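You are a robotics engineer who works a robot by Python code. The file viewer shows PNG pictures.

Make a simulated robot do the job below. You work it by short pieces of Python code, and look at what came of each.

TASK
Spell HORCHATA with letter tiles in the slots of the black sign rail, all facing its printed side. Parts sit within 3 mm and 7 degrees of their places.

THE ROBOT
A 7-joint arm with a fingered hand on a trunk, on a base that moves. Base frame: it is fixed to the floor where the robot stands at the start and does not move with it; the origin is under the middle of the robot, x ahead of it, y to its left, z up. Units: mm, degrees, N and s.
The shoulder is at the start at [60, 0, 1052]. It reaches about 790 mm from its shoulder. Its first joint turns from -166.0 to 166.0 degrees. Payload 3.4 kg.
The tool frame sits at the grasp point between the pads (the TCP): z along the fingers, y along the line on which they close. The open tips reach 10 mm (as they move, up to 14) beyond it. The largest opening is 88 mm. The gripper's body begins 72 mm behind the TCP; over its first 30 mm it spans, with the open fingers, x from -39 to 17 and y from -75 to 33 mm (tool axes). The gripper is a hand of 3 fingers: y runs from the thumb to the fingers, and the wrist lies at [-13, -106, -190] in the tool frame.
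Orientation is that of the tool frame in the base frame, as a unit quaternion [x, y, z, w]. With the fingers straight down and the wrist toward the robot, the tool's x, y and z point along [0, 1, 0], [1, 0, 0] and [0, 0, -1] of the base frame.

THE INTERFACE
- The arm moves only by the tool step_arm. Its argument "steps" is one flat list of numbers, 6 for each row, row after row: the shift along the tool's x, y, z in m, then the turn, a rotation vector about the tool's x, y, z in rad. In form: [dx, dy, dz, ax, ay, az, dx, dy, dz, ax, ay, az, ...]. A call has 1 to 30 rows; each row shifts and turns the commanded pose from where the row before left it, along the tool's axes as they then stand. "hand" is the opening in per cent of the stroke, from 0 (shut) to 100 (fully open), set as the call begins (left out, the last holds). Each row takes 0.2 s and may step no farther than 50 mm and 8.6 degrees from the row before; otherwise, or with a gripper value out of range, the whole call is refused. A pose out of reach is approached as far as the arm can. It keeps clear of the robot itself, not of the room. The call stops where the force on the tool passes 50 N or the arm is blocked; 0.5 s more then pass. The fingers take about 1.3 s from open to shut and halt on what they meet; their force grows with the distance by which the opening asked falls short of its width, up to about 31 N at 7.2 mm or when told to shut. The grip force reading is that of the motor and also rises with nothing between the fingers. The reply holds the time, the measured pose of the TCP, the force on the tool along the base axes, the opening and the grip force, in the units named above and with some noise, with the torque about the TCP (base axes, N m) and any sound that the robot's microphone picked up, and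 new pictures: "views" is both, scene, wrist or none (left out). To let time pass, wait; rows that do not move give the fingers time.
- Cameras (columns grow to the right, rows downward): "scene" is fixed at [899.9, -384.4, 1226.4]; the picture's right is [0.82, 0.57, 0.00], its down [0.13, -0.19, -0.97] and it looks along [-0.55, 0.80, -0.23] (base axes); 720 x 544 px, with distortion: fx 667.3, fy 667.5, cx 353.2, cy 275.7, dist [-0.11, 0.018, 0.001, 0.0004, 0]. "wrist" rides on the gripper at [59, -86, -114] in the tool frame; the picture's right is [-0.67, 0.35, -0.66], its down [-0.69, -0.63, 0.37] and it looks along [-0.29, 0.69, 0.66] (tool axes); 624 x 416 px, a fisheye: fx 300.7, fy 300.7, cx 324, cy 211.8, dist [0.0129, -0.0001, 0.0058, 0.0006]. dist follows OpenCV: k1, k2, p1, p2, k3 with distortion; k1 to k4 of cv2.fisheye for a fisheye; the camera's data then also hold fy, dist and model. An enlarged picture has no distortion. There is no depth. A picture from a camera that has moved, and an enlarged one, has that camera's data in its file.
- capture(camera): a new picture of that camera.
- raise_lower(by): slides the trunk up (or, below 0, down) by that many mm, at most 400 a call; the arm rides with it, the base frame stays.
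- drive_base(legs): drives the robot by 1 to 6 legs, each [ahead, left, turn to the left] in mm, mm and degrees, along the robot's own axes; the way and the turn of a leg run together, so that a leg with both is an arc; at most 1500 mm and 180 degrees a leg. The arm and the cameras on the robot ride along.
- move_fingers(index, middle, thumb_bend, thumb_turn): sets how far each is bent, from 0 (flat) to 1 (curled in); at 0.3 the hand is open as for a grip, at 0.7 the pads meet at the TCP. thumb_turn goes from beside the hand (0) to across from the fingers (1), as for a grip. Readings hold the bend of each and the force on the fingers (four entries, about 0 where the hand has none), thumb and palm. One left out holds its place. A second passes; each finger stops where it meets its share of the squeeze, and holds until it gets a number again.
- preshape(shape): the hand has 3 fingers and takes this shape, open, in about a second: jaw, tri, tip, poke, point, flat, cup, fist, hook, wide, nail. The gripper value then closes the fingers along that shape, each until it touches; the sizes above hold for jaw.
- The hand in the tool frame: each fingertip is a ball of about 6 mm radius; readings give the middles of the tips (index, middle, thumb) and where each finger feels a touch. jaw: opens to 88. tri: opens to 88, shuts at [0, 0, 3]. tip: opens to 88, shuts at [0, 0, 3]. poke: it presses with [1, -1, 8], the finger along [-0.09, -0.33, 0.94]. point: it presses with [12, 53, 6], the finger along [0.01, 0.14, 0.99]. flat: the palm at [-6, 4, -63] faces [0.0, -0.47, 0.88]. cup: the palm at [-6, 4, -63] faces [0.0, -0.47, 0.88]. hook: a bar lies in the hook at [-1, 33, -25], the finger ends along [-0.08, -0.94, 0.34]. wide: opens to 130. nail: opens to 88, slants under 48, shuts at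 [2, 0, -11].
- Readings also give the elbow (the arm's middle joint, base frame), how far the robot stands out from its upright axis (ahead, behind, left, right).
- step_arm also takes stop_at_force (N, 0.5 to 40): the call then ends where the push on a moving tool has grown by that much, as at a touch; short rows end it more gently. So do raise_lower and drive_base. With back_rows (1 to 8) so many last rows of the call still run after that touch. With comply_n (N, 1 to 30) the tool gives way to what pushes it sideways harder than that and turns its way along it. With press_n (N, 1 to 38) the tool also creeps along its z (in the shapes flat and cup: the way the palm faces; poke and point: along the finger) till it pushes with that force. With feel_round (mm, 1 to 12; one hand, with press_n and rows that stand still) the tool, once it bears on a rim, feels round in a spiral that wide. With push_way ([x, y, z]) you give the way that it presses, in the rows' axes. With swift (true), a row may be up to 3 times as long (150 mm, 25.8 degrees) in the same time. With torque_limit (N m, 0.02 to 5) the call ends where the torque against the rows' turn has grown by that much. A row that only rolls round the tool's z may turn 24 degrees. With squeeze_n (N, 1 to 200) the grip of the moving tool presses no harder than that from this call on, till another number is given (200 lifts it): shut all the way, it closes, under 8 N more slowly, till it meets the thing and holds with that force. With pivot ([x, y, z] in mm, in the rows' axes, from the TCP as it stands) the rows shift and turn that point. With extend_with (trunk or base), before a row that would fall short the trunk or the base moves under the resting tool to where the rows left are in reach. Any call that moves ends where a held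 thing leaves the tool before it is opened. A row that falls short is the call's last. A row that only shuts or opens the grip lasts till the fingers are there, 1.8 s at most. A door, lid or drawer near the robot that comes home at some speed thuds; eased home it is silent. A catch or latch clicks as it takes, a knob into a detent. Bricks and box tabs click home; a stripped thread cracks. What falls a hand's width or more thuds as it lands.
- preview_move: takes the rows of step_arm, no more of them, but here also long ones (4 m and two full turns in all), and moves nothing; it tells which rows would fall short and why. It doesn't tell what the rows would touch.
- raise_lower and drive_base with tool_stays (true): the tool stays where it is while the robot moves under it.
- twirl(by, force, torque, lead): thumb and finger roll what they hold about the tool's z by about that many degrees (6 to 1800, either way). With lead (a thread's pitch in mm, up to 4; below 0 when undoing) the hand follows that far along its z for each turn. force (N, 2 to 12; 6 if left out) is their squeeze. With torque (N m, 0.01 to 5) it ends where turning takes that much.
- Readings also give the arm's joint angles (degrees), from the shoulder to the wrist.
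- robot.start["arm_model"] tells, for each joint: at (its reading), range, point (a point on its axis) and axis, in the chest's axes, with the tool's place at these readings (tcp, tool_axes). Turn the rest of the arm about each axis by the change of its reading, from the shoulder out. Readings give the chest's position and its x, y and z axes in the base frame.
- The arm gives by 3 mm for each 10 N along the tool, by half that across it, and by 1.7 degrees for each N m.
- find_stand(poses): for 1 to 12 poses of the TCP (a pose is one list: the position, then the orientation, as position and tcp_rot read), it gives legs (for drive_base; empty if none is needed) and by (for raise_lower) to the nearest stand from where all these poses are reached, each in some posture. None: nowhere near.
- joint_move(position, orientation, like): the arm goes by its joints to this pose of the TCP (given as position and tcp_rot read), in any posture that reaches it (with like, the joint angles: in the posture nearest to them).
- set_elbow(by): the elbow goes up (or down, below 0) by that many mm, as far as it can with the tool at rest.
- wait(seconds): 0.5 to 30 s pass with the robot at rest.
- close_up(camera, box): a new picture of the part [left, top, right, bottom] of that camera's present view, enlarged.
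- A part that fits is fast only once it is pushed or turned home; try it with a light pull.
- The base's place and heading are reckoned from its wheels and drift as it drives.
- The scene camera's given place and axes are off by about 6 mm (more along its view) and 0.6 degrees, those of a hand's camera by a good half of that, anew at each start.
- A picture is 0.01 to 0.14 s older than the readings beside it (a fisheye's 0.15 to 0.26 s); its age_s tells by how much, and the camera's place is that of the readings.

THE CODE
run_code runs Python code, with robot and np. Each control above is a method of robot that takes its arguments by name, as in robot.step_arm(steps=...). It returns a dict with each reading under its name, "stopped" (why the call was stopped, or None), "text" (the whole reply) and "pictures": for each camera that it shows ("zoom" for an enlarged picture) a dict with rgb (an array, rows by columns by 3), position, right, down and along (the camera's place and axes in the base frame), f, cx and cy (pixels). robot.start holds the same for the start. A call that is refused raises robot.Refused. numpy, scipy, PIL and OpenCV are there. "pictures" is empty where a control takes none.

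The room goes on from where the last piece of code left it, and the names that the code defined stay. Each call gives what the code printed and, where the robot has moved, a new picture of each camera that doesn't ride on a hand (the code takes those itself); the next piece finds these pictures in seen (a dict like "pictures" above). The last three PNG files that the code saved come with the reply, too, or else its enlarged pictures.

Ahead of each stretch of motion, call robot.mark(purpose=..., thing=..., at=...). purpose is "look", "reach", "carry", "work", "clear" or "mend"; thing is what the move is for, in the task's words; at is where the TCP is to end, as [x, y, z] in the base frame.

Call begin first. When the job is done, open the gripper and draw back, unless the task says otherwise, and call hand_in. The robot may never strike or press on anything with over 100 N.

Request:
begin()

```text
The code runs in /workdir/runs/start0.
t: 0.0
position: [418.5, -37.1, 1208.9]
tcp_rot: [0.708, 0.707, 0.0, 0.0]
wrist_force: [-0.8, -0.7, 0.1]
torque: [0.03, 0.01, -0.02]
width: 87.8
grip_force: 0.0
shape: jaw
bend: [0.3, 0.3, 0.3, 0.97]
finger forces: [0.1, 0.0, 0.1, 0.1, 0.1, 0.0]
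fingertips: [[5.0, 49.3, 2.0], [-8.9, 49.8, 2.9], [0.5, -50.1, 0.8]]
joint angles: [5.6, -16.9, -4.2, 96.9, 5.3, 63.5, -10.8]
elbow: [16.2, -0.7, 1316.0]
trunk travel left (down, up): [-525.0, 65.0]
robot x, y, heading: [4.2, -0.4, -0.3]
stands out: [481.0, 245.0, 277.0, 236.0]
chest position: [-0.4, -0.1, 1052.0]
chest axes: [[1.0, 0.0, 0.0006], [0.0, 1.0, -0.0005], [-0.0006, 0.0005, 1.0]]
at 0 s; pictures: scene
```

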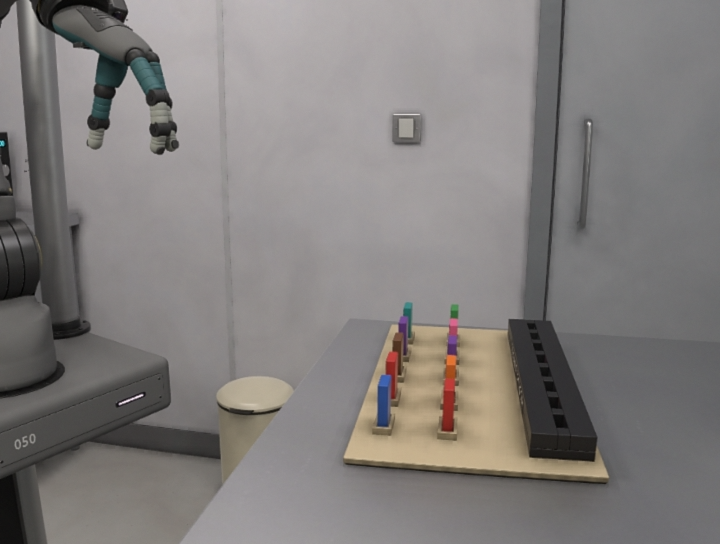

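```python
from PIL import Image
import json
print({k:(v if k!='pictures' else list(v.keys())) for k,v in robot.start.items()})
r=robot.capture(camera='wrist')
w0=r['pictures']['wrist']
print({k:v for k,v in w0.items() if k!='rgb'})
Image.fromarray(w0['rgb']).resize((1248,832),Image.LANCZOS).save('w0.png')
r=robot.close_up(camera='scene',box=[330,280,630,500])
z=r['pictures']['zoom']
print({k:v for k,v in z.items() if k!='rgb'},z['rgb'].shape)
Image.fromarray(z['rgb']).save('z0.png')
```

```text
{'stopped': None, 'text': 't: 0.0\nposition: [418.5, -37.1, 1208.9]\ntcp_rot: [0.708, 0.707, 0.0, 0.0]\nwrist_force: [-0.8, -0.7, 0.1]\ntorque: [0.03, 0.01, -0.02]\nwidth: 87.8\ngrip_force: 0.0\nshape: jaw\nbend: [0.3, 0.3, 0.3, 0.97]\nfinger forces: [0.1, 0.0, 0.1, 0.1, 0.1, 0.0]\nfingertips: [[5.0, 49.3, 2.0], [-8.9, 49.8, 2.9], [0.5, -50.1, 0.8]]\njoint angles: [5.6, -16.9, -4.2, 96.9, 5.3, 63.5, -10.8]\nelbow: [16.2, -0.7, 1316.0]\ntrunk travel left (down, up): [-525.0, 65.0]\nrobot x, y, heading: [4.2, -0.4, -0.3]\nstands out: [481.0, 245.0, 277.0, 236.0]\nchest position: [-0.4, -0.1, 1052.0]\nchest axes: [[1.0, 0.0, 0.0006], [0.0, 1.0, -0.0005], [-0.0006, 0.0005, 1.0]]', 't': 0.0, 'position': [418.5, -37.1, 1208.9], 'tcp_rot': [0.708, 0.707, 0.0, 0.0], 'wrist_force': [-0.8, -0.7, 0.1], 'torque': [0.03, 0.01, -0.02], 'width': 87.8, 'grip_force': 0.0, 'shape': 'jaw', 'bend': [0.3, 0.3, 0.3, 0.97], 'finger forces': [0.1, 0.0, 0.1, 0.1, 0.1, 0.0], 'fingertips': [[5.0, 49.3, 2.0], [-8.9, 49.8, 2.9], [0.5, -50.1, 0.8]], 'joint angles': [5.6, -16.9, -4.2, 96.9, 5.3, 63.5, -10.8], 'elbow': [16.2, -0.7, 1316.0], 'trunk travel left (down, up)': [-525.0, 65.0], 'robot x, y, heading': [4.2, -0.4, -0.3], 'stands out': [481.0, 245.0, 277.0, 236.0], 'chest position': [-0.4, -0.1, 1052.0],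 'chest axes': [[1.0, 0.0, 0.0006], [0.0, 1.0, -0.0005], [-0.0006, 0.0005, 1.0]], 'pictures': ['scene', 'wrist'], 'arm_model': {'at': [5.58, -16.89, -4.18, 96.87, 5.33, 63.53, -10.79], 'range': [[-164.0, 164.0], [-84.0, 118.0], [-147.0, 147.0], [2.0, 147.0], [-164.0, 164.0], [-115.0, 115.0], [-172.0, 172.0]], 'point': [[60.6, -0.5, -153.2], [60.7, -0.5, 0.3], [38.1, 1.6, 75.1], [17.8, 1.0, 259.4], [108.4, -15.4, 310.3], [313.4, -50.8, 346.7], [355.5, -50.8, 290.8]], 'axis': [[-0.0006, 0.0005, -1.0], [0.0973, 0.9953, 0.0004], [-0.2886, 0.0278, 0.9571], [0.1664, 0.9858, 0.0216], [0.9706, -0.1677, 0.1725], [0.1496, 0.9823, 0.113], [0.6012, 0.0004, -0.7991]], 'slides': [False, False, False, False, False, False, False], 'tcp': [419.2, -38.0, 156.9], 'tool_axes': [[0.0, 1.0, 0.0005], [1.0, 0.0, -0.0007], [-0.0007, 0.0005, -1.0]]}}
{'position': array([ 332.6,   23.1, 1321.9]), 'right': array([ 0.3471, -0.6702,  0.6559]), 'down': array([-0.6294, -0.685 , -0.3669]), 'along': array([ 0.6952, -0.2855, -0.6597]), 'f': 300.7, 'cx': 324.0, 'cy': 211.8, 'fy': 300.7, 'dist': array([ 0.0129, -0.0001,  0.0058,  0.0006]), 'model': 'fisheye', 'age_s': 0.234}
{'position': array([ 899.9, -384.4, 1226.4]), 'right': array([0.824 , 0.5666, 0.    ]), 'down': array([ 0.1319, -0.1918, -0.9725]), 'along': array([-0.5511,  0.8013, -0.2328]), 'f': 1554.7, 'cx': 54.7, 'cy': -1.1, 'age_s': 0.037} (546, 720, 3)
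at 0 s; pictures: w0.png, z0.png
```

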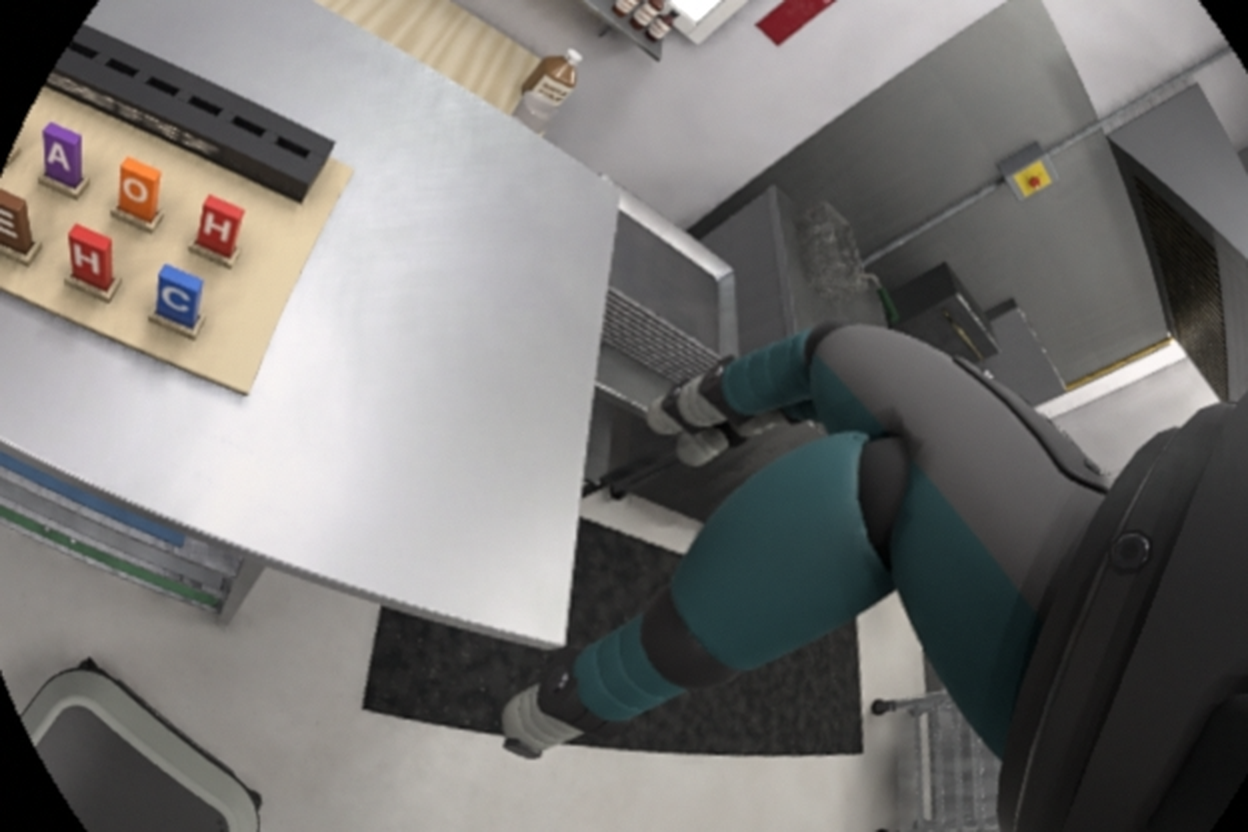

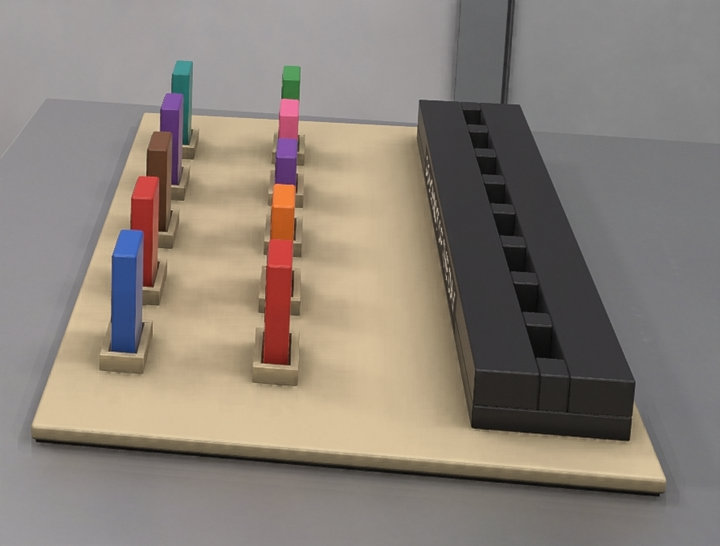

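```python
import cv2
from scipy.spatial.transform import Rotation as R
from scipy.optimize import least_squares
P={}
def cam(p): return {k:v for k,v in p.items() if k!='rgb'}
def zoom(camera,box,name):
    r=robot.close_up(camera=camera,box=box); z=r['pictures']['zoom']; P[name]=z
    Image.fromarray(z['rgb']).save(name+'.png'); print(name,z['rgb'].shape,cam(z)); return z
P['w0']=w0;P['z0']=z
zoom('wrist',[0,0,190,210],'wz0')
zoom('scene',[355,290,485,450],'sz1')
zoom('scene',[490,305,620,490],'sz2')
```

```text
wz0 (624, 624, 3) {'position': array([ 332.6,   23.1, 1321.9]), 'right': array([ 0.3471, -0.6702,  0.6559]), 'down': array([-0.6294, -0.685 , -0.3669]), 'along': array([ 0.6952, -0.2855, -0.6597]), 'f': 291.9, 'cx': 625.6, 'cy': 625.6, 'age_s': 0.234}
sz1 (546, 720, 3) {'position': array([ 899.9, -384.4, 1226.4]), 'right': array([0.824 , 0.5666, 0.    ]), 'down': array([ 0.1319, -0.1918, -0.9725]), 'along': array([-0.5511,  0.8013, -0.2328]), 'f': 2253.1, 'cx': 131.8, 'cy': -48.4, 'age_s': 0.037}
sz2 (546, 720, 3) {'position': array([ 899.9, -384.4, 1226.4]), 'right': array([0.824 , 0.5666, 0.    ]), 'down': array([ 0.1319, -0.1918, -0.9725]), 'along': array([-0.5511,  0.8013, -0.2328]), 'f': 1910.5, 'cx': -229.7, 'cy': -84.2, 'age_s': 0.037}
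at 0 s; pictures: wz0.png, sz1.png, sz2.png
```

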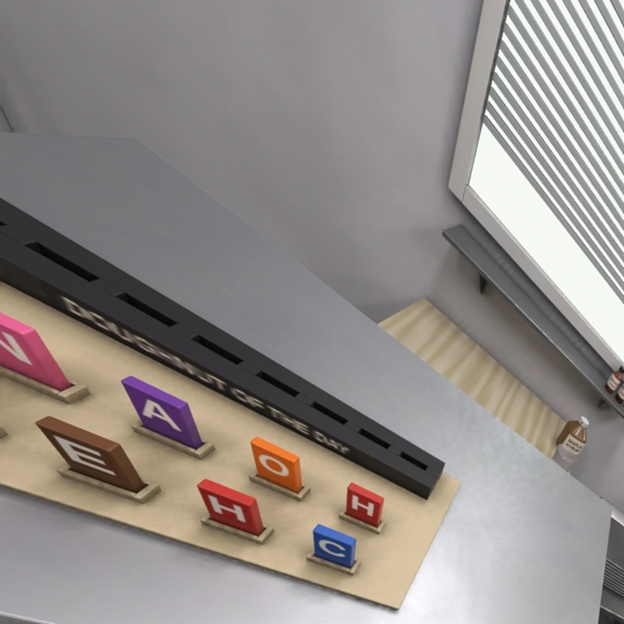

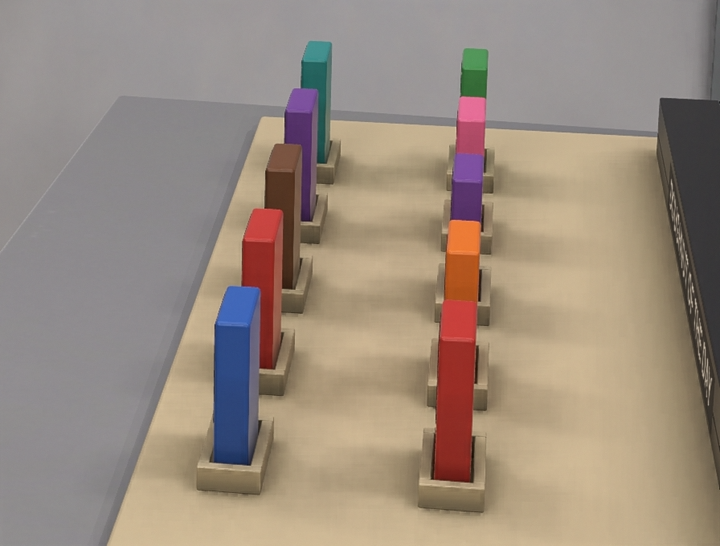

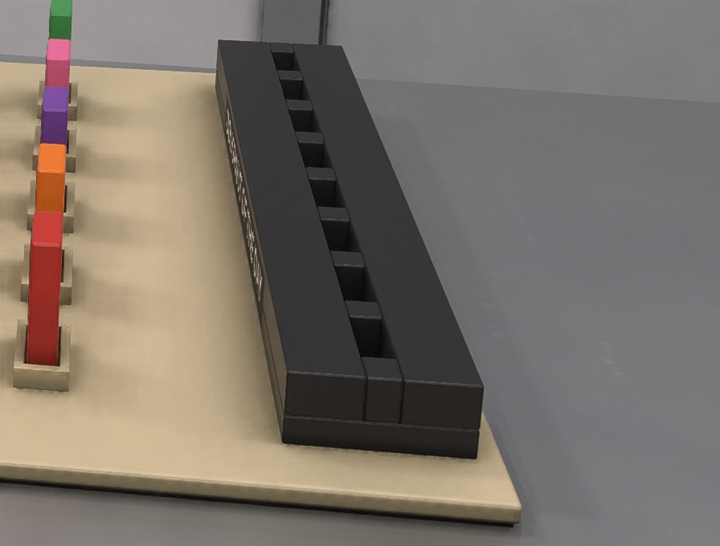

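```python
def ray(c,u,v):
    if c.get('model')=='fisheye':
        K=np.array([[c['f'],0,c['cx']],[0,c['fy'],c['cy']],[0,0,1]])
        x,y=cv2.fisheye.undistortPoints(np.array([[[u,v]]],float),K,np.array(c['dist'],float))[0,0]
    elif 'dist' in c:
        K=np.array([[c['f'],0,c['cx']],[0,c['fy'],c['cy']],[0,0,1]])
        x,y=cv2.undistortPoints(np.array([[[u,v]]],float),K,np.array(c['dist'],float))[0,0]
    else:
        x,y=(u-c['cx'])/c['f'],(v-c['cy'])/c['f']
    d=x*np.array(c['right'])+y*np.array(c['down'])+np.array(c['along'])
    return np.array(c['position'],float),d/np.linalg.norm(d)
def proj(c,X):
    X=np.atleast_2d(np.array(X,float))-np.array(c['position'])
    M=np.linalg.inv(np.array([c['right'],c['down'],c['along']]).T)
    q=X@M.T
    if c.get('model')=='fisheye':
        rr=np.hypot(q[:,0],q[:,1]); th=np.arctan2(rr,q[:,2]); k=c['dist']
        td=th*(1+k[0]*th**2+k[1]*th**4+k[2]*th**6+k[3]*th**8)
        return np.c_[c['cx']+c['f']*td*q[:,0]/rr,c['cy']+c['fy']*td*q[:,1]/rr]
    if 'dist' in c:
        K=np.array([[c['f'],0,c['cx']],[0,c['fy'],c['cy']],[0,0,1]])
        return cv2.projectPoints(q,np.zeros(3),np.zeros(3),K,np.array(c['dist'],float))[0][:,0]
    return np.c_[c['cx']+c['f']*q[:,0]/q[:,2],c['cy']+c['f']*q[:,1]/q[:,2]]
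def tri(*obs):
    A=np.zeros((3,3));b=np.zeros(3);L=[]
    for c,u,v in obs:
        o,d=ray(P[c] if isinstance(c,str) else c,u,v);M=np.eye(3)-np.outer(d,d);A+=M;b+=M@o;L.append((o,M))
    X=np.linalg.solve(A,b)
    return X.round(1),[round(float(np.linalg.norm(M@(X-o))),1) for o,M in L]
def onz(c,u,v,z):
    o,d=ray(P[c] if isinstance(c,str) else c,u,v);return (o+d*(z-o[2])/d[2])
print(tri(('wz0',398,607),('z0',33,429)))
print(tri(('wz0',459,482),('z0',665,481)))
print(tri(('wz0',445,461),('z0',634,380)))
print(tri(('wz0',336,534),('sz1',238,303)))
print(tri(('wz0',366,492),('sz1',458,320)))
zoom('wrist',[60,80,140,180],'wz1')
zoom('wrist',[100,40,190,120],'wz2')
zoom('wrist',[20,10,110,100],'wz3')
```

```text
(array([521.5, 139.2, 866.3]), [5.9, 5.9])
(array([771.9, 260.6, 863.7]), [5.3, 5.3])
(array([751.2, 282.1, 896.9]), [4.3, 4.3])
(array([518.7, 224.8, 927.5]), [6.3, 6.3])
(array([586.2, 258.1, 926. ]), [5.5, 5.5])
wz1 (624, 624, 3) {'position': array([ 332.6,   23.1, 1321.9]), 'right': array([ 0.3471, -0.6702,  0.6559]), 'down': array([-0.6294, -0.685 , -0.3669]), 'along': array([ 0.6952, -0.2855, -0.6597]), 'f': 1055.7, 'cx': 1362.9, 'cy': 716.1, 'age_s': 0.234}
wz2 (624, 624, 3) {'position': array([ 332.6,   23.1, 1321.9]), 'right': array([ 0.3471, -0.6702,  0.6559]), 'down': array([-0.6294, -0.685 , -0.3669]), 'along': array([ 0.6952, -0.2855, -0.6597]), 'f': 1113.8, 'cx': 1172.2, 'cy': 949.3, 'age_s': 0.234}
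wz3 (624, 624, 3) {'position': array([ 332.6,   23.1, 1321.9]), 'right': array([ 0.3471, -0.6702,  0.6559]), 'down': array([-0.6294, -0.685 , -0.3669]), 'along': array([ 0.6952, -0.2855, -0.6597]), 'f': 373.2, 'cx': 800.0, 'cy': 800.0, 'age_s': 0.234}
at 0 s; pictures: wz1.png, wz2.png, wz3.png
```

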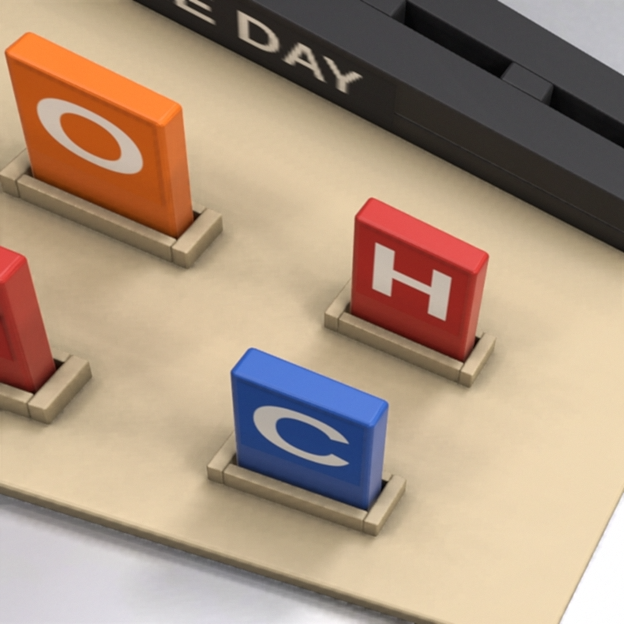

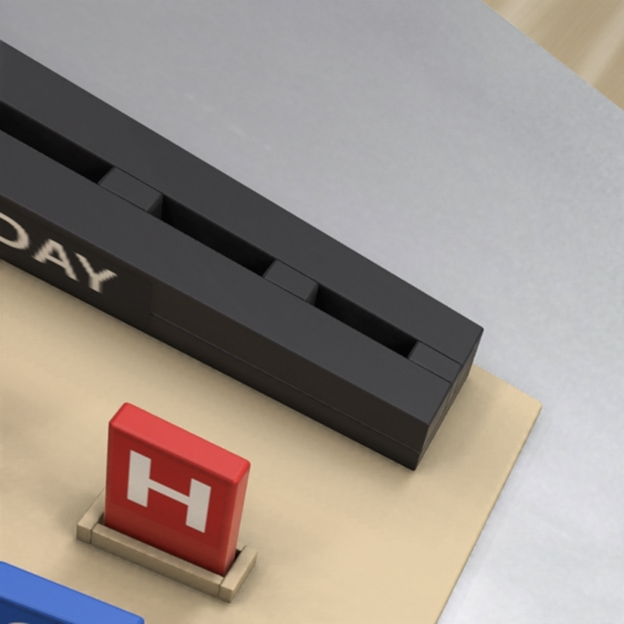

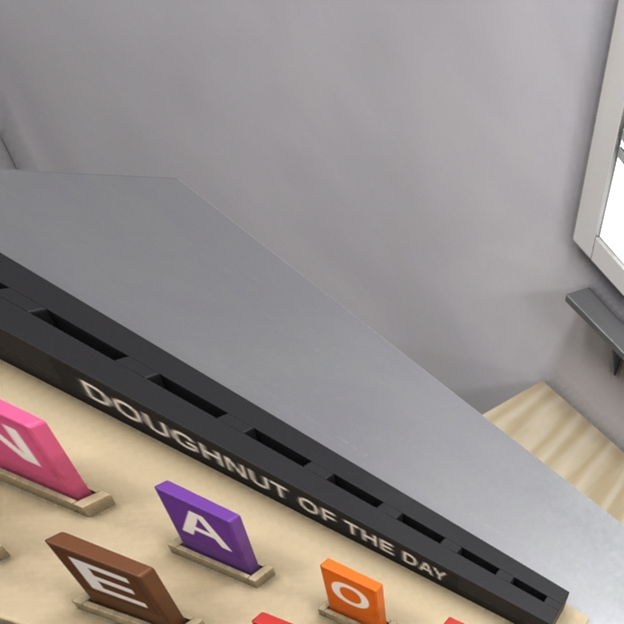

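```python
for n,(u,v) in dict(C=(238,303),H1=(263,223),E=(284,155),Pu=(302,98),Te=(317,49),H2=(458,320),O=(463,236),A=(467,167),N=(471,109),G=(475,57)).items():
    print(n,onz('sz1',u,v,926).round(1))
for n,(u,v) in dict(nr=(287,371),fr=(483,386),nl=(218,41),fl=(342,46)).items():
    print(n,onz('sz2',u,v,897).round(1))
zoom('scene',[340,370,460,470],'sz3')
zoom('scene',[500,390,620,490],'sz4')
zoom('scene',[470,305,590,395],'sz5')
```

```text
C [515.7 239.2 926. ]
H1 [481.7 311.9 926. ]
E [446.8 386.1 926. ]
Pu [412.5 459.6 926. ]
Te [377.8 533.3 926. ]
H2 [585.4 268.8 926. ]
O [550.7 342.5 926. ]
A [516.4 415.3 926. ]
N [482.5 487.8 926. ]
G [447.2 564.  926. ]
nr [689.4 260.1 897. ]
fr [752.5 289.2 897. ]
nl [511.8 639.3 897. ]
fl [574.4 670.5 897. ]
sz3 (546, 720, 3) {'position': array([ 899.9, -384.4, 1226.4]), 'right': array([0.824 , 0.5666, 0.    ]), 'down': array([ 0.1319, -0.1918, -0.9725]), 'along': array([-0.5511,  0.8013, -0.2328]), 'f': 3576.1, 'cx': 106.3, 'cy': -506.3, 'age_s': 0.037}
sz4 (546, 720, 3) {'position': array([ 899.9, -384.4, 1226.4]), 'right': array([0.824 , 0.5666, 0.    ]), 'down': array([ 0.1319, -0.1918, -0.9725]), 'along': array([-0.5511,  0.8013, -0.2328]), 'f': 3469.3, 'cx': -738.2, 'cy': -598.6, 'age_s': 0.037}
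sz5 (546, 720, 3) {'position': array([ 899.9, -384.4, 1226.4]), 'right': array([0.824 , 0.5666, 0.    ]), 'down': array([ 0.1319, -0.1918, -0.9725]), 'along': array([-0.5511,  0.8013, -0.2328]), 'f': 3887.8, 'cx': -683.1, 'cy': -165.6, 'age_s': 0.037}
at 0 s; pictures: sz3.png, sz4.png, sz5.png
```

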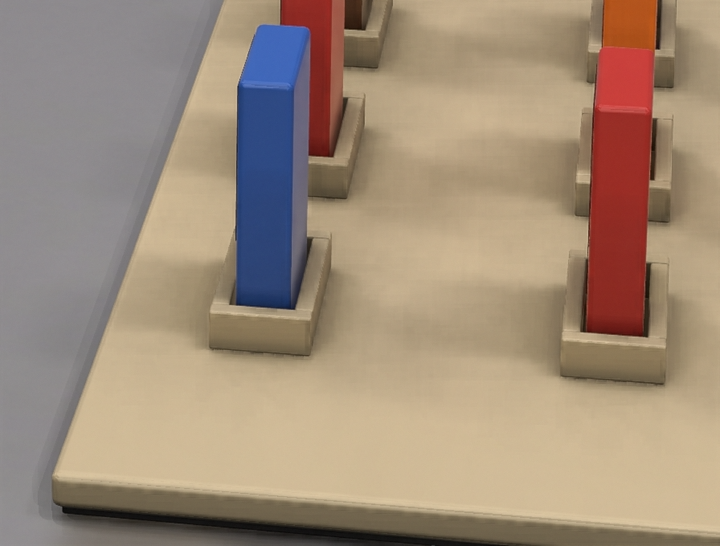

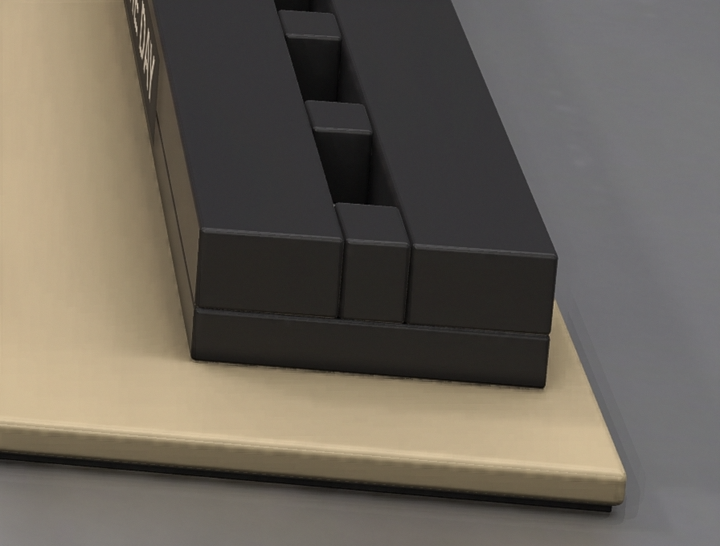

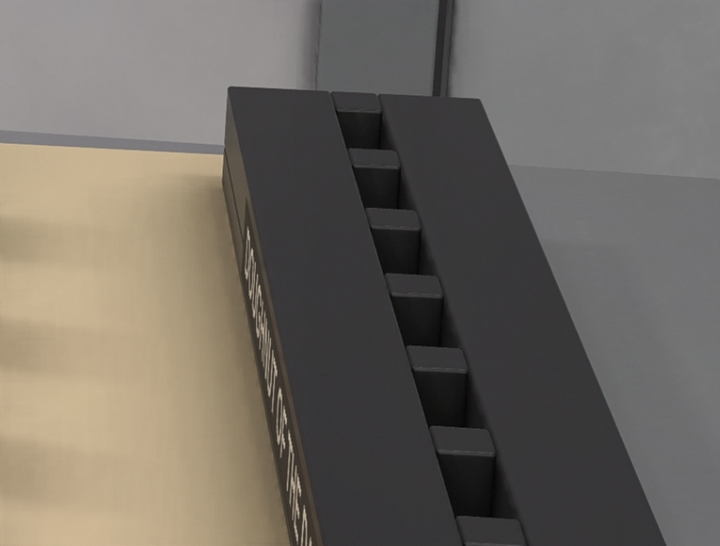

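```python
P['s0']=robot.start['pictures']['scene']
yaw=np.radians(25.2); U=np.array([np.cos(yaw),np.sin(yaw),0]); V=np.array([-np.sin(yaw),np.cos(yaw),0])
def uv(X): return np.array([X@U,X@V,X[2]]).round(1)
for n,(u,v) in dict(c=(565/2,645/2),e=(0,220),f=(617/2,185/2)).items():
    X=onz('w0',u,v,857);print(n,X.round(1),uv(X))
for n,(u,v) in dict(c=(351,319),e=(181,542),f=(719,338)).items():
    X=onz('s0',u,v,857);print(n,X.round(1),uv(X))
for n,(u,v) in dict(C=(238,303),Te=(317,49),H2=(458,320),G=(475,57)).items():
    print(n,uv(onz('sz1',u,v,926)))
for n,(u,v) in dict(nr=(287,371),fr=(483,386),nl=(218,41),fl=(342,46)).items():
    print(n,uv(onz('sz2',u,v,897)))
def Rdown(yaw):
    c,s=np.cos(yaw),np.sin(yaw)
    return R.from_matrix(np.array([[-s,c,0],[c,s,0],[0,0,-1]]).T)
q=Rdown(yaw).as_quat()
poses=[]
for (u,v,z) in [(568,-10,915),(568,320,915),(643,-10,915),(643,320,915),(768,-25,920),(768,330,920),(768,-25,990),(768,330,990),(568,-10,990),(568,320,990)]:
    poses.append(list(u*U+v*V+[0,0,z])+list(q))
r=robot.find_stand(poses=poses);print(r['text'])
# bin
print(uv(onz('s0',255,393,400)),uv(onz('s0',255,393,600)))
```

```text
c [ 540.3 -211.9  857. ] [ 398.7 -421.8  857. ]
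e [347.2 242.2 857. ] [417.2  71.3 857. ]
f [1138.8   55.3  857. ] [1054.  -434.9  857. ]
c [219.2 598.1 857. ] [453.  447.8 857. ]
e [480.7 -48.6 857. ] [ 414.3 -248.6  857. ]
f [819.5 865.3 857. ] [1109.9  434.   857. ]
C [568.5  -3.2 926. ]
Te [568.9 321.6 926. ]
H2 [644.1  -6.  926. ]
G [644.8 320.  926. ]
nr [734.5 -58.2 897. ]
fr [804.  -58.8 897. ]
nl [735.3 360.5 897. ]
fl [805.2 362.1 897. ]
legs: [[75.0, 225.0, 0.0], [0.0, 0.0, 15.0]]
by: 0.0
[  44.2 1097.4  400. ] [191.  654.9 600. ]
at 0 s; pictures: scene
```

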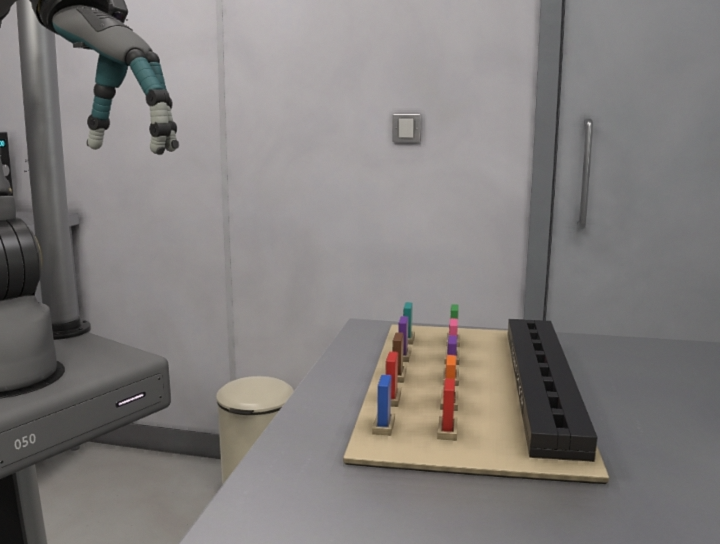

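```python
am=robot.start['arm_model']
def fk(qd):
    T=np.eye(4)
    for a,p,ax,q in zip(am['at'],am['point'],am['axis'],qd):
        ax=np.array(ax)/np.linalg.norm(ax);Rm=R.from_rotvec(ax*np.radians(q-a)).as_matrix()
        M=np.eye(4);M[:3,:3]=Rm;M[:3,3]=np.array(p)-Rm@np.array(p);T=T@M
    return T[:3,:3]@np.array(am['tcp'])+T[:3,3],T[:3,:3]@np.array(am['tool_axes']).T
lo,hi=np.array(am['range']).T
def ik(p,Rm,q0):
    def f(q):
        pp,RR=fk(q);return np.r_[pp-p,300*R.from_matrix(RR@Rm.T).as_rotvec(),0.02*(q-q0)]
    s=least_squares(f,q0,bounds=(lo,hi));return s.x.round(0),np.linalg.norm(s.fun[:6]).round(1)
for u0 in (110,130):
  for (u,v,z) in [(568,-5,912),(568,320,912),(768,-25,920),(768,330,920),(768,-25,960),(768,330,960)]:
    print(u0,(u,v,z),*ik(np.array([u-u0,v-140,z-1052.]),Rdown(0).as_matrix(),np.array(am['at'])))
for zz in (200,300,400):
    print(zz,onz('w0',45,330,zz).round(),onz('w0',130,398,zz).round())
for zz in (750,800,850):
    print(zz,onz('s0',168,360,zz).round(),onz('s0',10,378,zz).round())
```

```text
110 (568, -5, 912) [ 32.  12.   4. 123.  56.  19. -78.] 0.1
110 (568, 320, 912) [-41.  13. -12. 122. -52.  19.  76.] 0.1
110 (768, -25, 920) [ 23.  50.   5.  62.  15.  34. -31.] 0.0
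110 (768, 330, 920) [-28.  51. -14.  62.  -4.  34.  25.] 0.0
110 (768, -25, 960) [ 22.  47.   3.  59.  15.  40. -29.] 0.0
110 (768, 330, 960) [-26.  48. -12.  59.  -6.  39.  24.] 0.0
130 (568, -5, 912) [ 28.   9.  -2. 127.  61.  21. -84.] 0.1
130 (568, 320, 912) [-32.  10.  -1. 126. -60.  21.  84.] 0.1
130 (768, -25, 920) [ 25.  45.   6.  70.  16.  31. -33.] 0.0
130 (768, 330, 920) [-30.  46. -15.  70.  -5.  30.  26.] 0.0
130 (768, -25, 960) [ 23.  42.   4.  68.  17.  36. -31.] 0.0
130 (768, 330, 960) [-29.  43. -13.  68.  -7.  36.  26.] 0.0
200 [230. 177. 200.] [ 231. -176.  200.]
300 [239. 164. 300.] [ 240. -158.  300.]
400 [248. 150. 400.] [ 249. -141.  400.]
750 [-122.  441.  750.] [-294.  195.  750.]
800 [-15. 354. 800.] [-168.  134.  800.]
850 [ 92. 267. 850.] [-43.  73. 850.]
at 0 s; pictures: none, as the robot has not moved
```

```python
tgt=110*U+145*V
th=np.radians(25.3)
Vm=np.array([[np.sin(th)/th,-(1-np.cos(th))/th],[(1-np.cos(th))/th,np.sin(th)/th]])
al=np.linalg.solve(Vm,tgt[:2]);print(tgt,al)
end=tgt+418.5*U-37*V+[0,0,1209]
robot.mark(purpose='reach',thing='letter tiles',at=[float(x) for x in end.round()])
r=robot.drive_base(legs=[[float(al[0]),float(al[1]),25.3]])
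print(r['text'])
r=robot.capture(camera='wrist');P['w1']=r['pictures']['wrist'];print(cam(P['w1']))
Image.fromarray(P['w1']['rgb']).resize((1248,832),Image.LANCZOS).save('w1.png')
```

```text
[ 37.79297849 178.03564468   0.        ] [ 76.48434116 166.78928881]
t: 1.9
position: [430.8, 320.9, 1207.8]
tcp_rot: [0.535, 0.845, 0.0, 0.002]
wrist_force: [0.4, 0.3, -0.3]
torque: [0.0, 0.02, 0.04]
width: 87.9
grip_force: 0.1
shape: jaw
bend: [0.3, 0.3, 0.3, 0.97]
finger forces: [0.1, 0.0, 0.0, 0.0, 0.0, 0.0]
fingertips: [[5.0, 49.3, 2.0], [-8.9, 49.8, 2.9], [0.5, -50.1, 0.8]]
joint angles: [5.6, -17.0, -4.2, 97.0, 5.3, 63.5, -10.8]
elbow: [53.0, 187.2, 1310.8]
trunk travel left (down, up): [-525.0, 65.0]
robot x, y, heading: [40.6, 177.9, 25.2]
stands out: [481.0, 273.0, 277.0, 270.0]
chest position: [37.3, 178.6, 1051.7]
chest axes: [[0.9042, 0.4272, 0.0006], [-0.4272, 0.9042, -0.0007], [-0.0008, 0.0003, 1.0]]
{'position': array([ 328.9,  338.5, 1322.2]), 'right': array([ 0.6005, -0.4569,  0.6562]), 'down': array([-0.277 , -0.8887, -0.3653]), 'along': array([ 0.7501,  0.0377, -0.6602]), 'f': 300.7, 'cx': 324.0, 'cy': 211.8, 'fy': 300.7, 'dist': array([ 0.0129, -0.0001,  0.0058,  0.0006]), 'model': 'fisheye', 'age_s': 0.238}
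at 2 s; pictures: scene, w1.png
```

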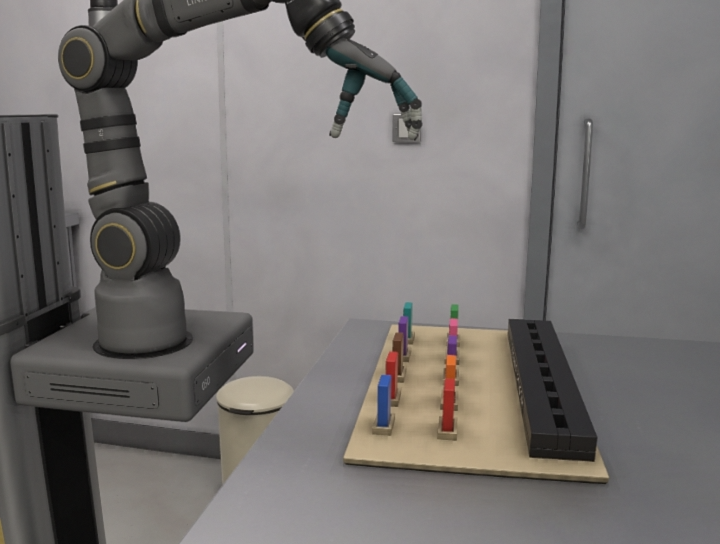

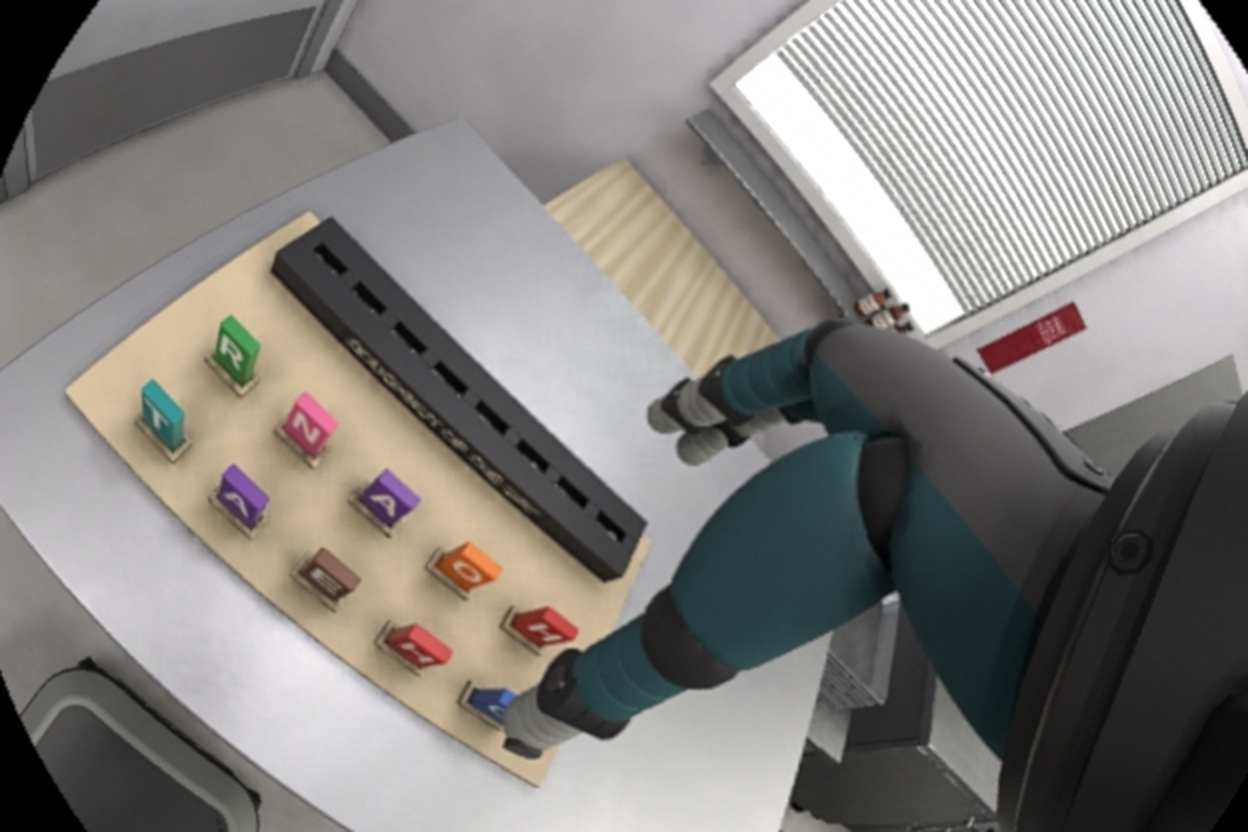

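```python
S1=r
zoom('wrist',[125,100,225,200],'w1a')
zoom('wrist',[235,200,335,300],'w1b')
zoom('wrist',[60,150,180,275],'w1c')
```

```text
w1a (624, 624, 3) {'position': array([ 328.9,  338.5, 1322.2]), 'right': array([ 0.6005, -0.4569,  0.6562]), 'down': array([-0.277 , -0.8887, -0.3653]), 'along': array([ 0.7501,  0.0377, -0.6602]), 'f': 1312.7, 'cx': 1071.9, 'cy': 639.7, 'age_s': 0.238}
w1b (624, 624, 3) {'position': array([ 328.9,  338.5, 1322.2]), 'right': array([ 0.6005, -0.4569,  0.6562]), 'down': array([-0.277 , -0.8887, -0.3653]), 'along': array([ 0.7501,  0.0377, -0.6602]), 'f': 1777.0, 'cx': 557.1, 'cy': 71.3, 'age_s': 0.238}
w1c (624, 624, 3) {'position': array([ 328.9,  338.5, 1322.2]), 'right': array([ 0.6005, -0.4569,  0.6562]), 'down': array([-0.277 , -0.8887, -0.3653]), 'along': array([ 0.7501,  0.0377, -0.6602]), 'f': 910.5, 'cx': 1094.9, 'cy': 309.0, 'age_s': 0.238}
at 2 s; pictures: w1a.png, w1b.png, w1c.png
```

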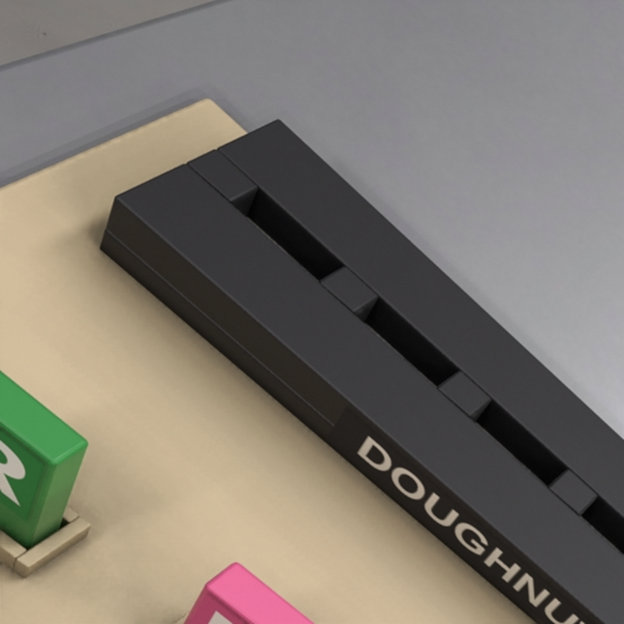

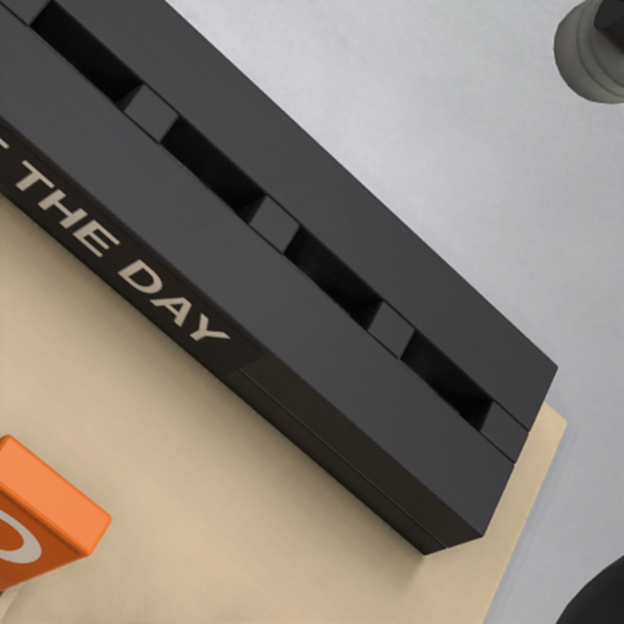

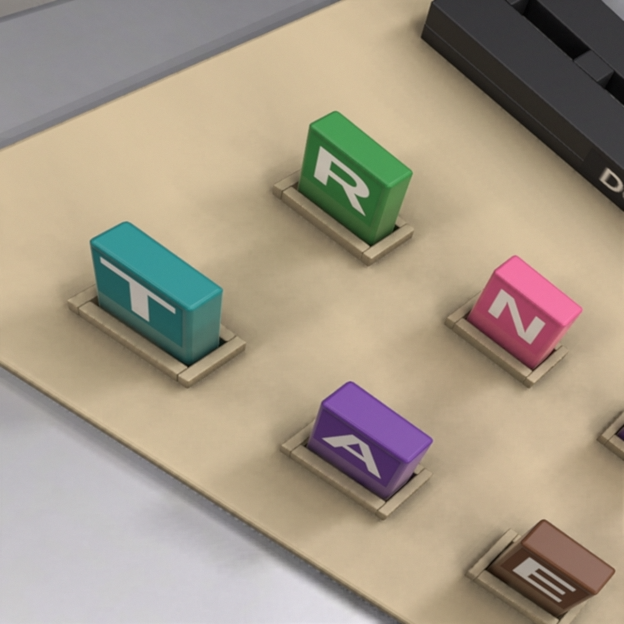

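```python
zoom('wrist',[180,255,300,375],'w1d')
zoom('scene',[315,70,435,160],'s1a')
zoom('wrist',[310,170,390,250],'w1e')
```

```text
w1d (624, 624, 3) {'position': array([ 328.9,  338.5, 1322.2]), 'right': array([ 0.6005, -0.4569,  0.6562]), 'down': array([-0.277 , -0.8887, -0.3653]), 'along': array([ 0.7501,  0.0377, -0.6602]), 'f': 1221.9, 'cx': 714.4, 'cy': -177.0, 'age_s': 0.238}
s1a (546, 720, 3) {'position': array([ 899.9, -384.4, 1226.4]), 'right': array([0.824 , 0.5666, 0.    ]), 'down': array([ 0.1319, -0.1918, -0.9725]), 'along': array([-0.5511,  0.8013, -0.2328]), 'f': 3950.8, 'cx': 229.3, 'cy': 1233.6, 'age_s': 0.041}
w1e (624, 624, 3) {'position': array([ 328.9,  338.5, 1322.2]), 'right': array([ 0.6005, -0.4569,  0.6562]), 'down': array([-0.277 , -0.8887, -0.3653]), 'along': array([ 0.7501,  0.0377, -0.6602]), 'f': 2297.2, 'cx': 108.1, 'cy': 326.2, 'age_s': 0.238}
at 2 s; pictures: w1d.png, s1a.png, w1e.png
```

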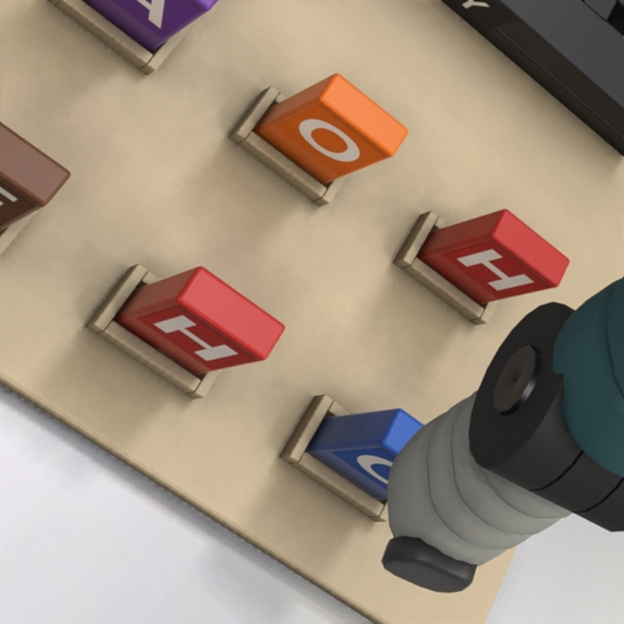

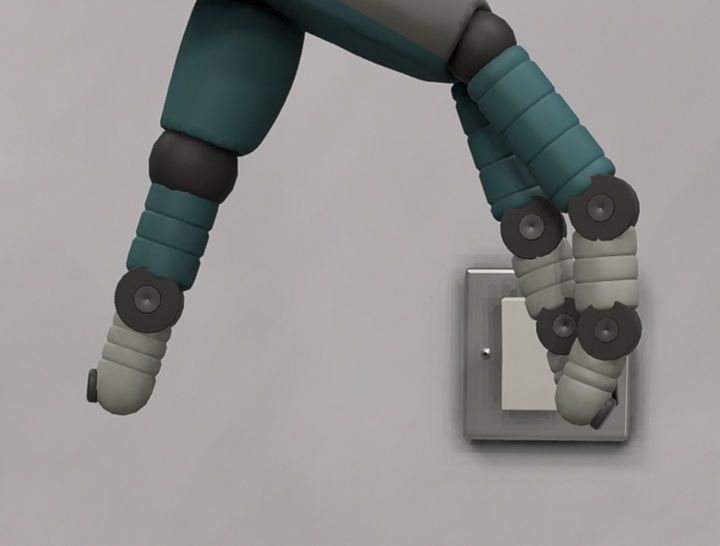

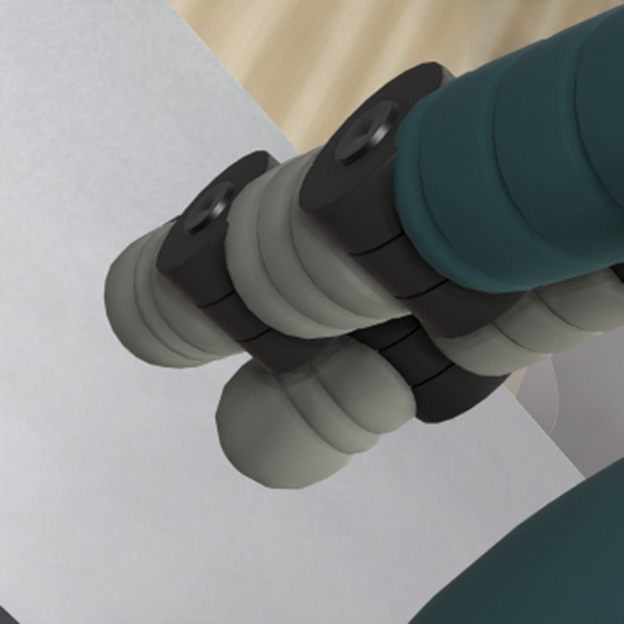

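```python
CAM_T=np.array([59,-86,-114.])
# nominal camera axes in tool frame, from the start reading
Rt0=R.from_quat(robot.start['tcp_rot']).as_matrix()
def axes(c): return np.array([c['right'],c['down'],c['along']]).T
Rct=Rt0.T@axes(P['w0']); 
Rt1=R.from_quat(S1['tcp_rot']).as_matrix()
Rct=R.from_matrix([Rct,Rt1.T@axes(P['w1'])]).mean().as_matrix()
print(Rct.T.round(3), Rt0.T@(P['w0']['position']-np.array(robot.start['position'])), Rt1.T@(P['w1']['position']-np.array(S1['position'])))
names=['bx','by','bz','byaw','W','L','Hr','sw','sl','pit','s_tx','s_ty','s_tz','s_rx','s_ry','s_rz','h_tx','h_ty','h_tz','h_rx','h_ry','h_rz','d_x','d_y','d_r']
c0=768*U+150*V
x0=dict(zip(names,[c0[0],c0[1],897,25.2,70,415,28,13,37,50]+[0]*15))
sig=dict(s_tx=5,s_ty=5,s_tz=8,s_rx=.5,s_ry=.5,s_rz=.5,h_tx=2.5,h_ty=2.5,h_tz=4,h_rx=.3,h_ry=.3,h_rz=.3,d_x=4,d_y=4,d_r=.5)
PRE={'w0','wz0','wz1','wz2','wz3'}
def corr(n,x):
    c=dict(P[n]) if isinstance(n,str) else dict(n); A=R.from_matrix(axes(c)).as_matrix(); p=np.array(c['position'],float)
    k='s' if np.allclose(p,[899.9,-384.4,1226.4]) else 'h'
    p=p+A@np.array([x[k+'_tx'],x[k+'_ty'],x[k+'_tz']])
    A=A@R.from_rotvec(np.radians([x[k+'_rx'],x[k+'_ry'],x[k+'_rz']])).as_matrix()
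    if isinstance(n,str) and n in PRE:
        D=R.from_euler('z',x['d_r'],degrees=True).as_matrix();p=D@p+[x['d_x'],x['d_y'],0];A=D@A
    c['position']=p;c['right'],c['down'],c['along']=A.T;return c
def B2W(x,q):
    return np.atleast_2d(q)@R.from_euler('z',x['byaw'],degrees=True).as_matrix().T+[x['bx'],x['by'],x['bz']]
def W2B(x,q):
    return (np.array(q)-[x['bx'],x['by'],x['bz']])@R.from_euler('z',x['byaw'],degrees=True).as_matrix()
def railpt(x,k):
    if k[0] in 'tb':
        return [(-1 if k[1]=='n' else 1)*x['W']/2,(1 if k[2]=='l' else -1)*x['L']/2,0 if k[0]=='t' else -x['Hr']]
    i=int(k[0]);return [(-1 if k[2]=='n' else 1)*x['sw']/2,(4.5-i)*x['pit']+(1 if k[1]=='l' else -1)*x['sl']/2,0]
OBS={'w1a':{'tnl':(118,198),'tfl':(279,120),'bnl':(100,248),'1ln':(231,204),'1lf':(259,188),'1rn':(320,281),'1rf':(346,265),'2ln':(361,316),'2lf':(379,298),'2rn':(438,387),'2rf':(461,369),'3ln':(476,419),'3lf':(491,399),'3rn':(549,484),'3rf':(570,466),'4ln':(583,514),'4lf':(598,496)},
'w1b':{'tnr':(483,537),'tfr':(558,368),'bnr':(426,555),'8ln':(401,358),'8lf':(416,329),'8rn':(481,430),'8rf':(494,400),'7ln':(285,253),'7lf':(301,226),'7rn':(369,328),'7rf':(384,299),'6ln':(162,142),'6lf':(180,116),'6rn':(249,222),'6rf':(267,195),'5rn':(122,107),'5rf':(143,83)},
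'sz4':{'tnr':(200,229),'tfr':(557,254),'bnr':(192,359),'bfr':(545,387),'8rn':(335,203),'8rf':(399,207),'8ln':(313,129),'8lf':(373,132),'7rn':(305,100),'7rf':(364,104),'7ln':(285,35),'7lf':(341,38)},
'sz5':{'tnl':(229,87),'tfl':(480,99),'1ln':(336,109),'1lf':(382,111),'1rn':(348,148),'1rf':(396,150)},
'wz2':{'tnr':(430,424),'tfr':(483,328),'bnr':(416,470),'8rn':(408,357),'8rf':(419,340),'8lf':(320,286),'7rn':(262,276),'7rf':(277,258),'7lf':(163,195)}}
def T2W(S,q): return R.from_quat(S['tcp_rot']).apply(q)+S['position']
TIP=[('s1a',S1,[0.5,-50.1,0.8],(124,389),4),('s1a',S1,[-8.9,49.8,2.9],(581,399),4),('w1e',S1,[-8.9,49.8,2.9],(284,421),6),('w1e',S1,[5,49.3,2],(172,299),8)]
def resid(v,verbose=False):
    x=dict(zip(names,v));out=[]
    for n,o in OBS.items():
        c=corr(n,x);e=proj(c,B2W(x,[railpt(x,k) for k in o]))-np.array(list(o.values()))
        if verbose:print(n,e.round(0).tolist())
        out+=list(e.ravel()/1.5)
    for n,S,q,px,s in TIP:
        e=proj(corr(n,x),T2W(S,q))[0]-px;out+=list(e/s)
        if verbose:print(n,e.round(1))
    out+=[x[k]/s for k,s in sig.items()]
    return np.array(out)
s=least_squares(resid,[x0[k] for k in names]);X=dict(zip(names,s.x));resid(s.x,True)
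sd=np.sqrt(np.diag(np.linalg.inv(s.jac.T@s.jac)))
for k,d in zip(names,sd):print(k,round(X[k],2),round(d,2))
```

```text
Traceback (most recent call last):
  File "code10", line 7, in <module>
    Rt1=R.from_quat(S1['tcp_rot']).as_matrix()
                    ~~^^^^^^^^^^^
KeyError: 'tcp_rot'
at 2 s; pictures: none, as the robot has not moved
```

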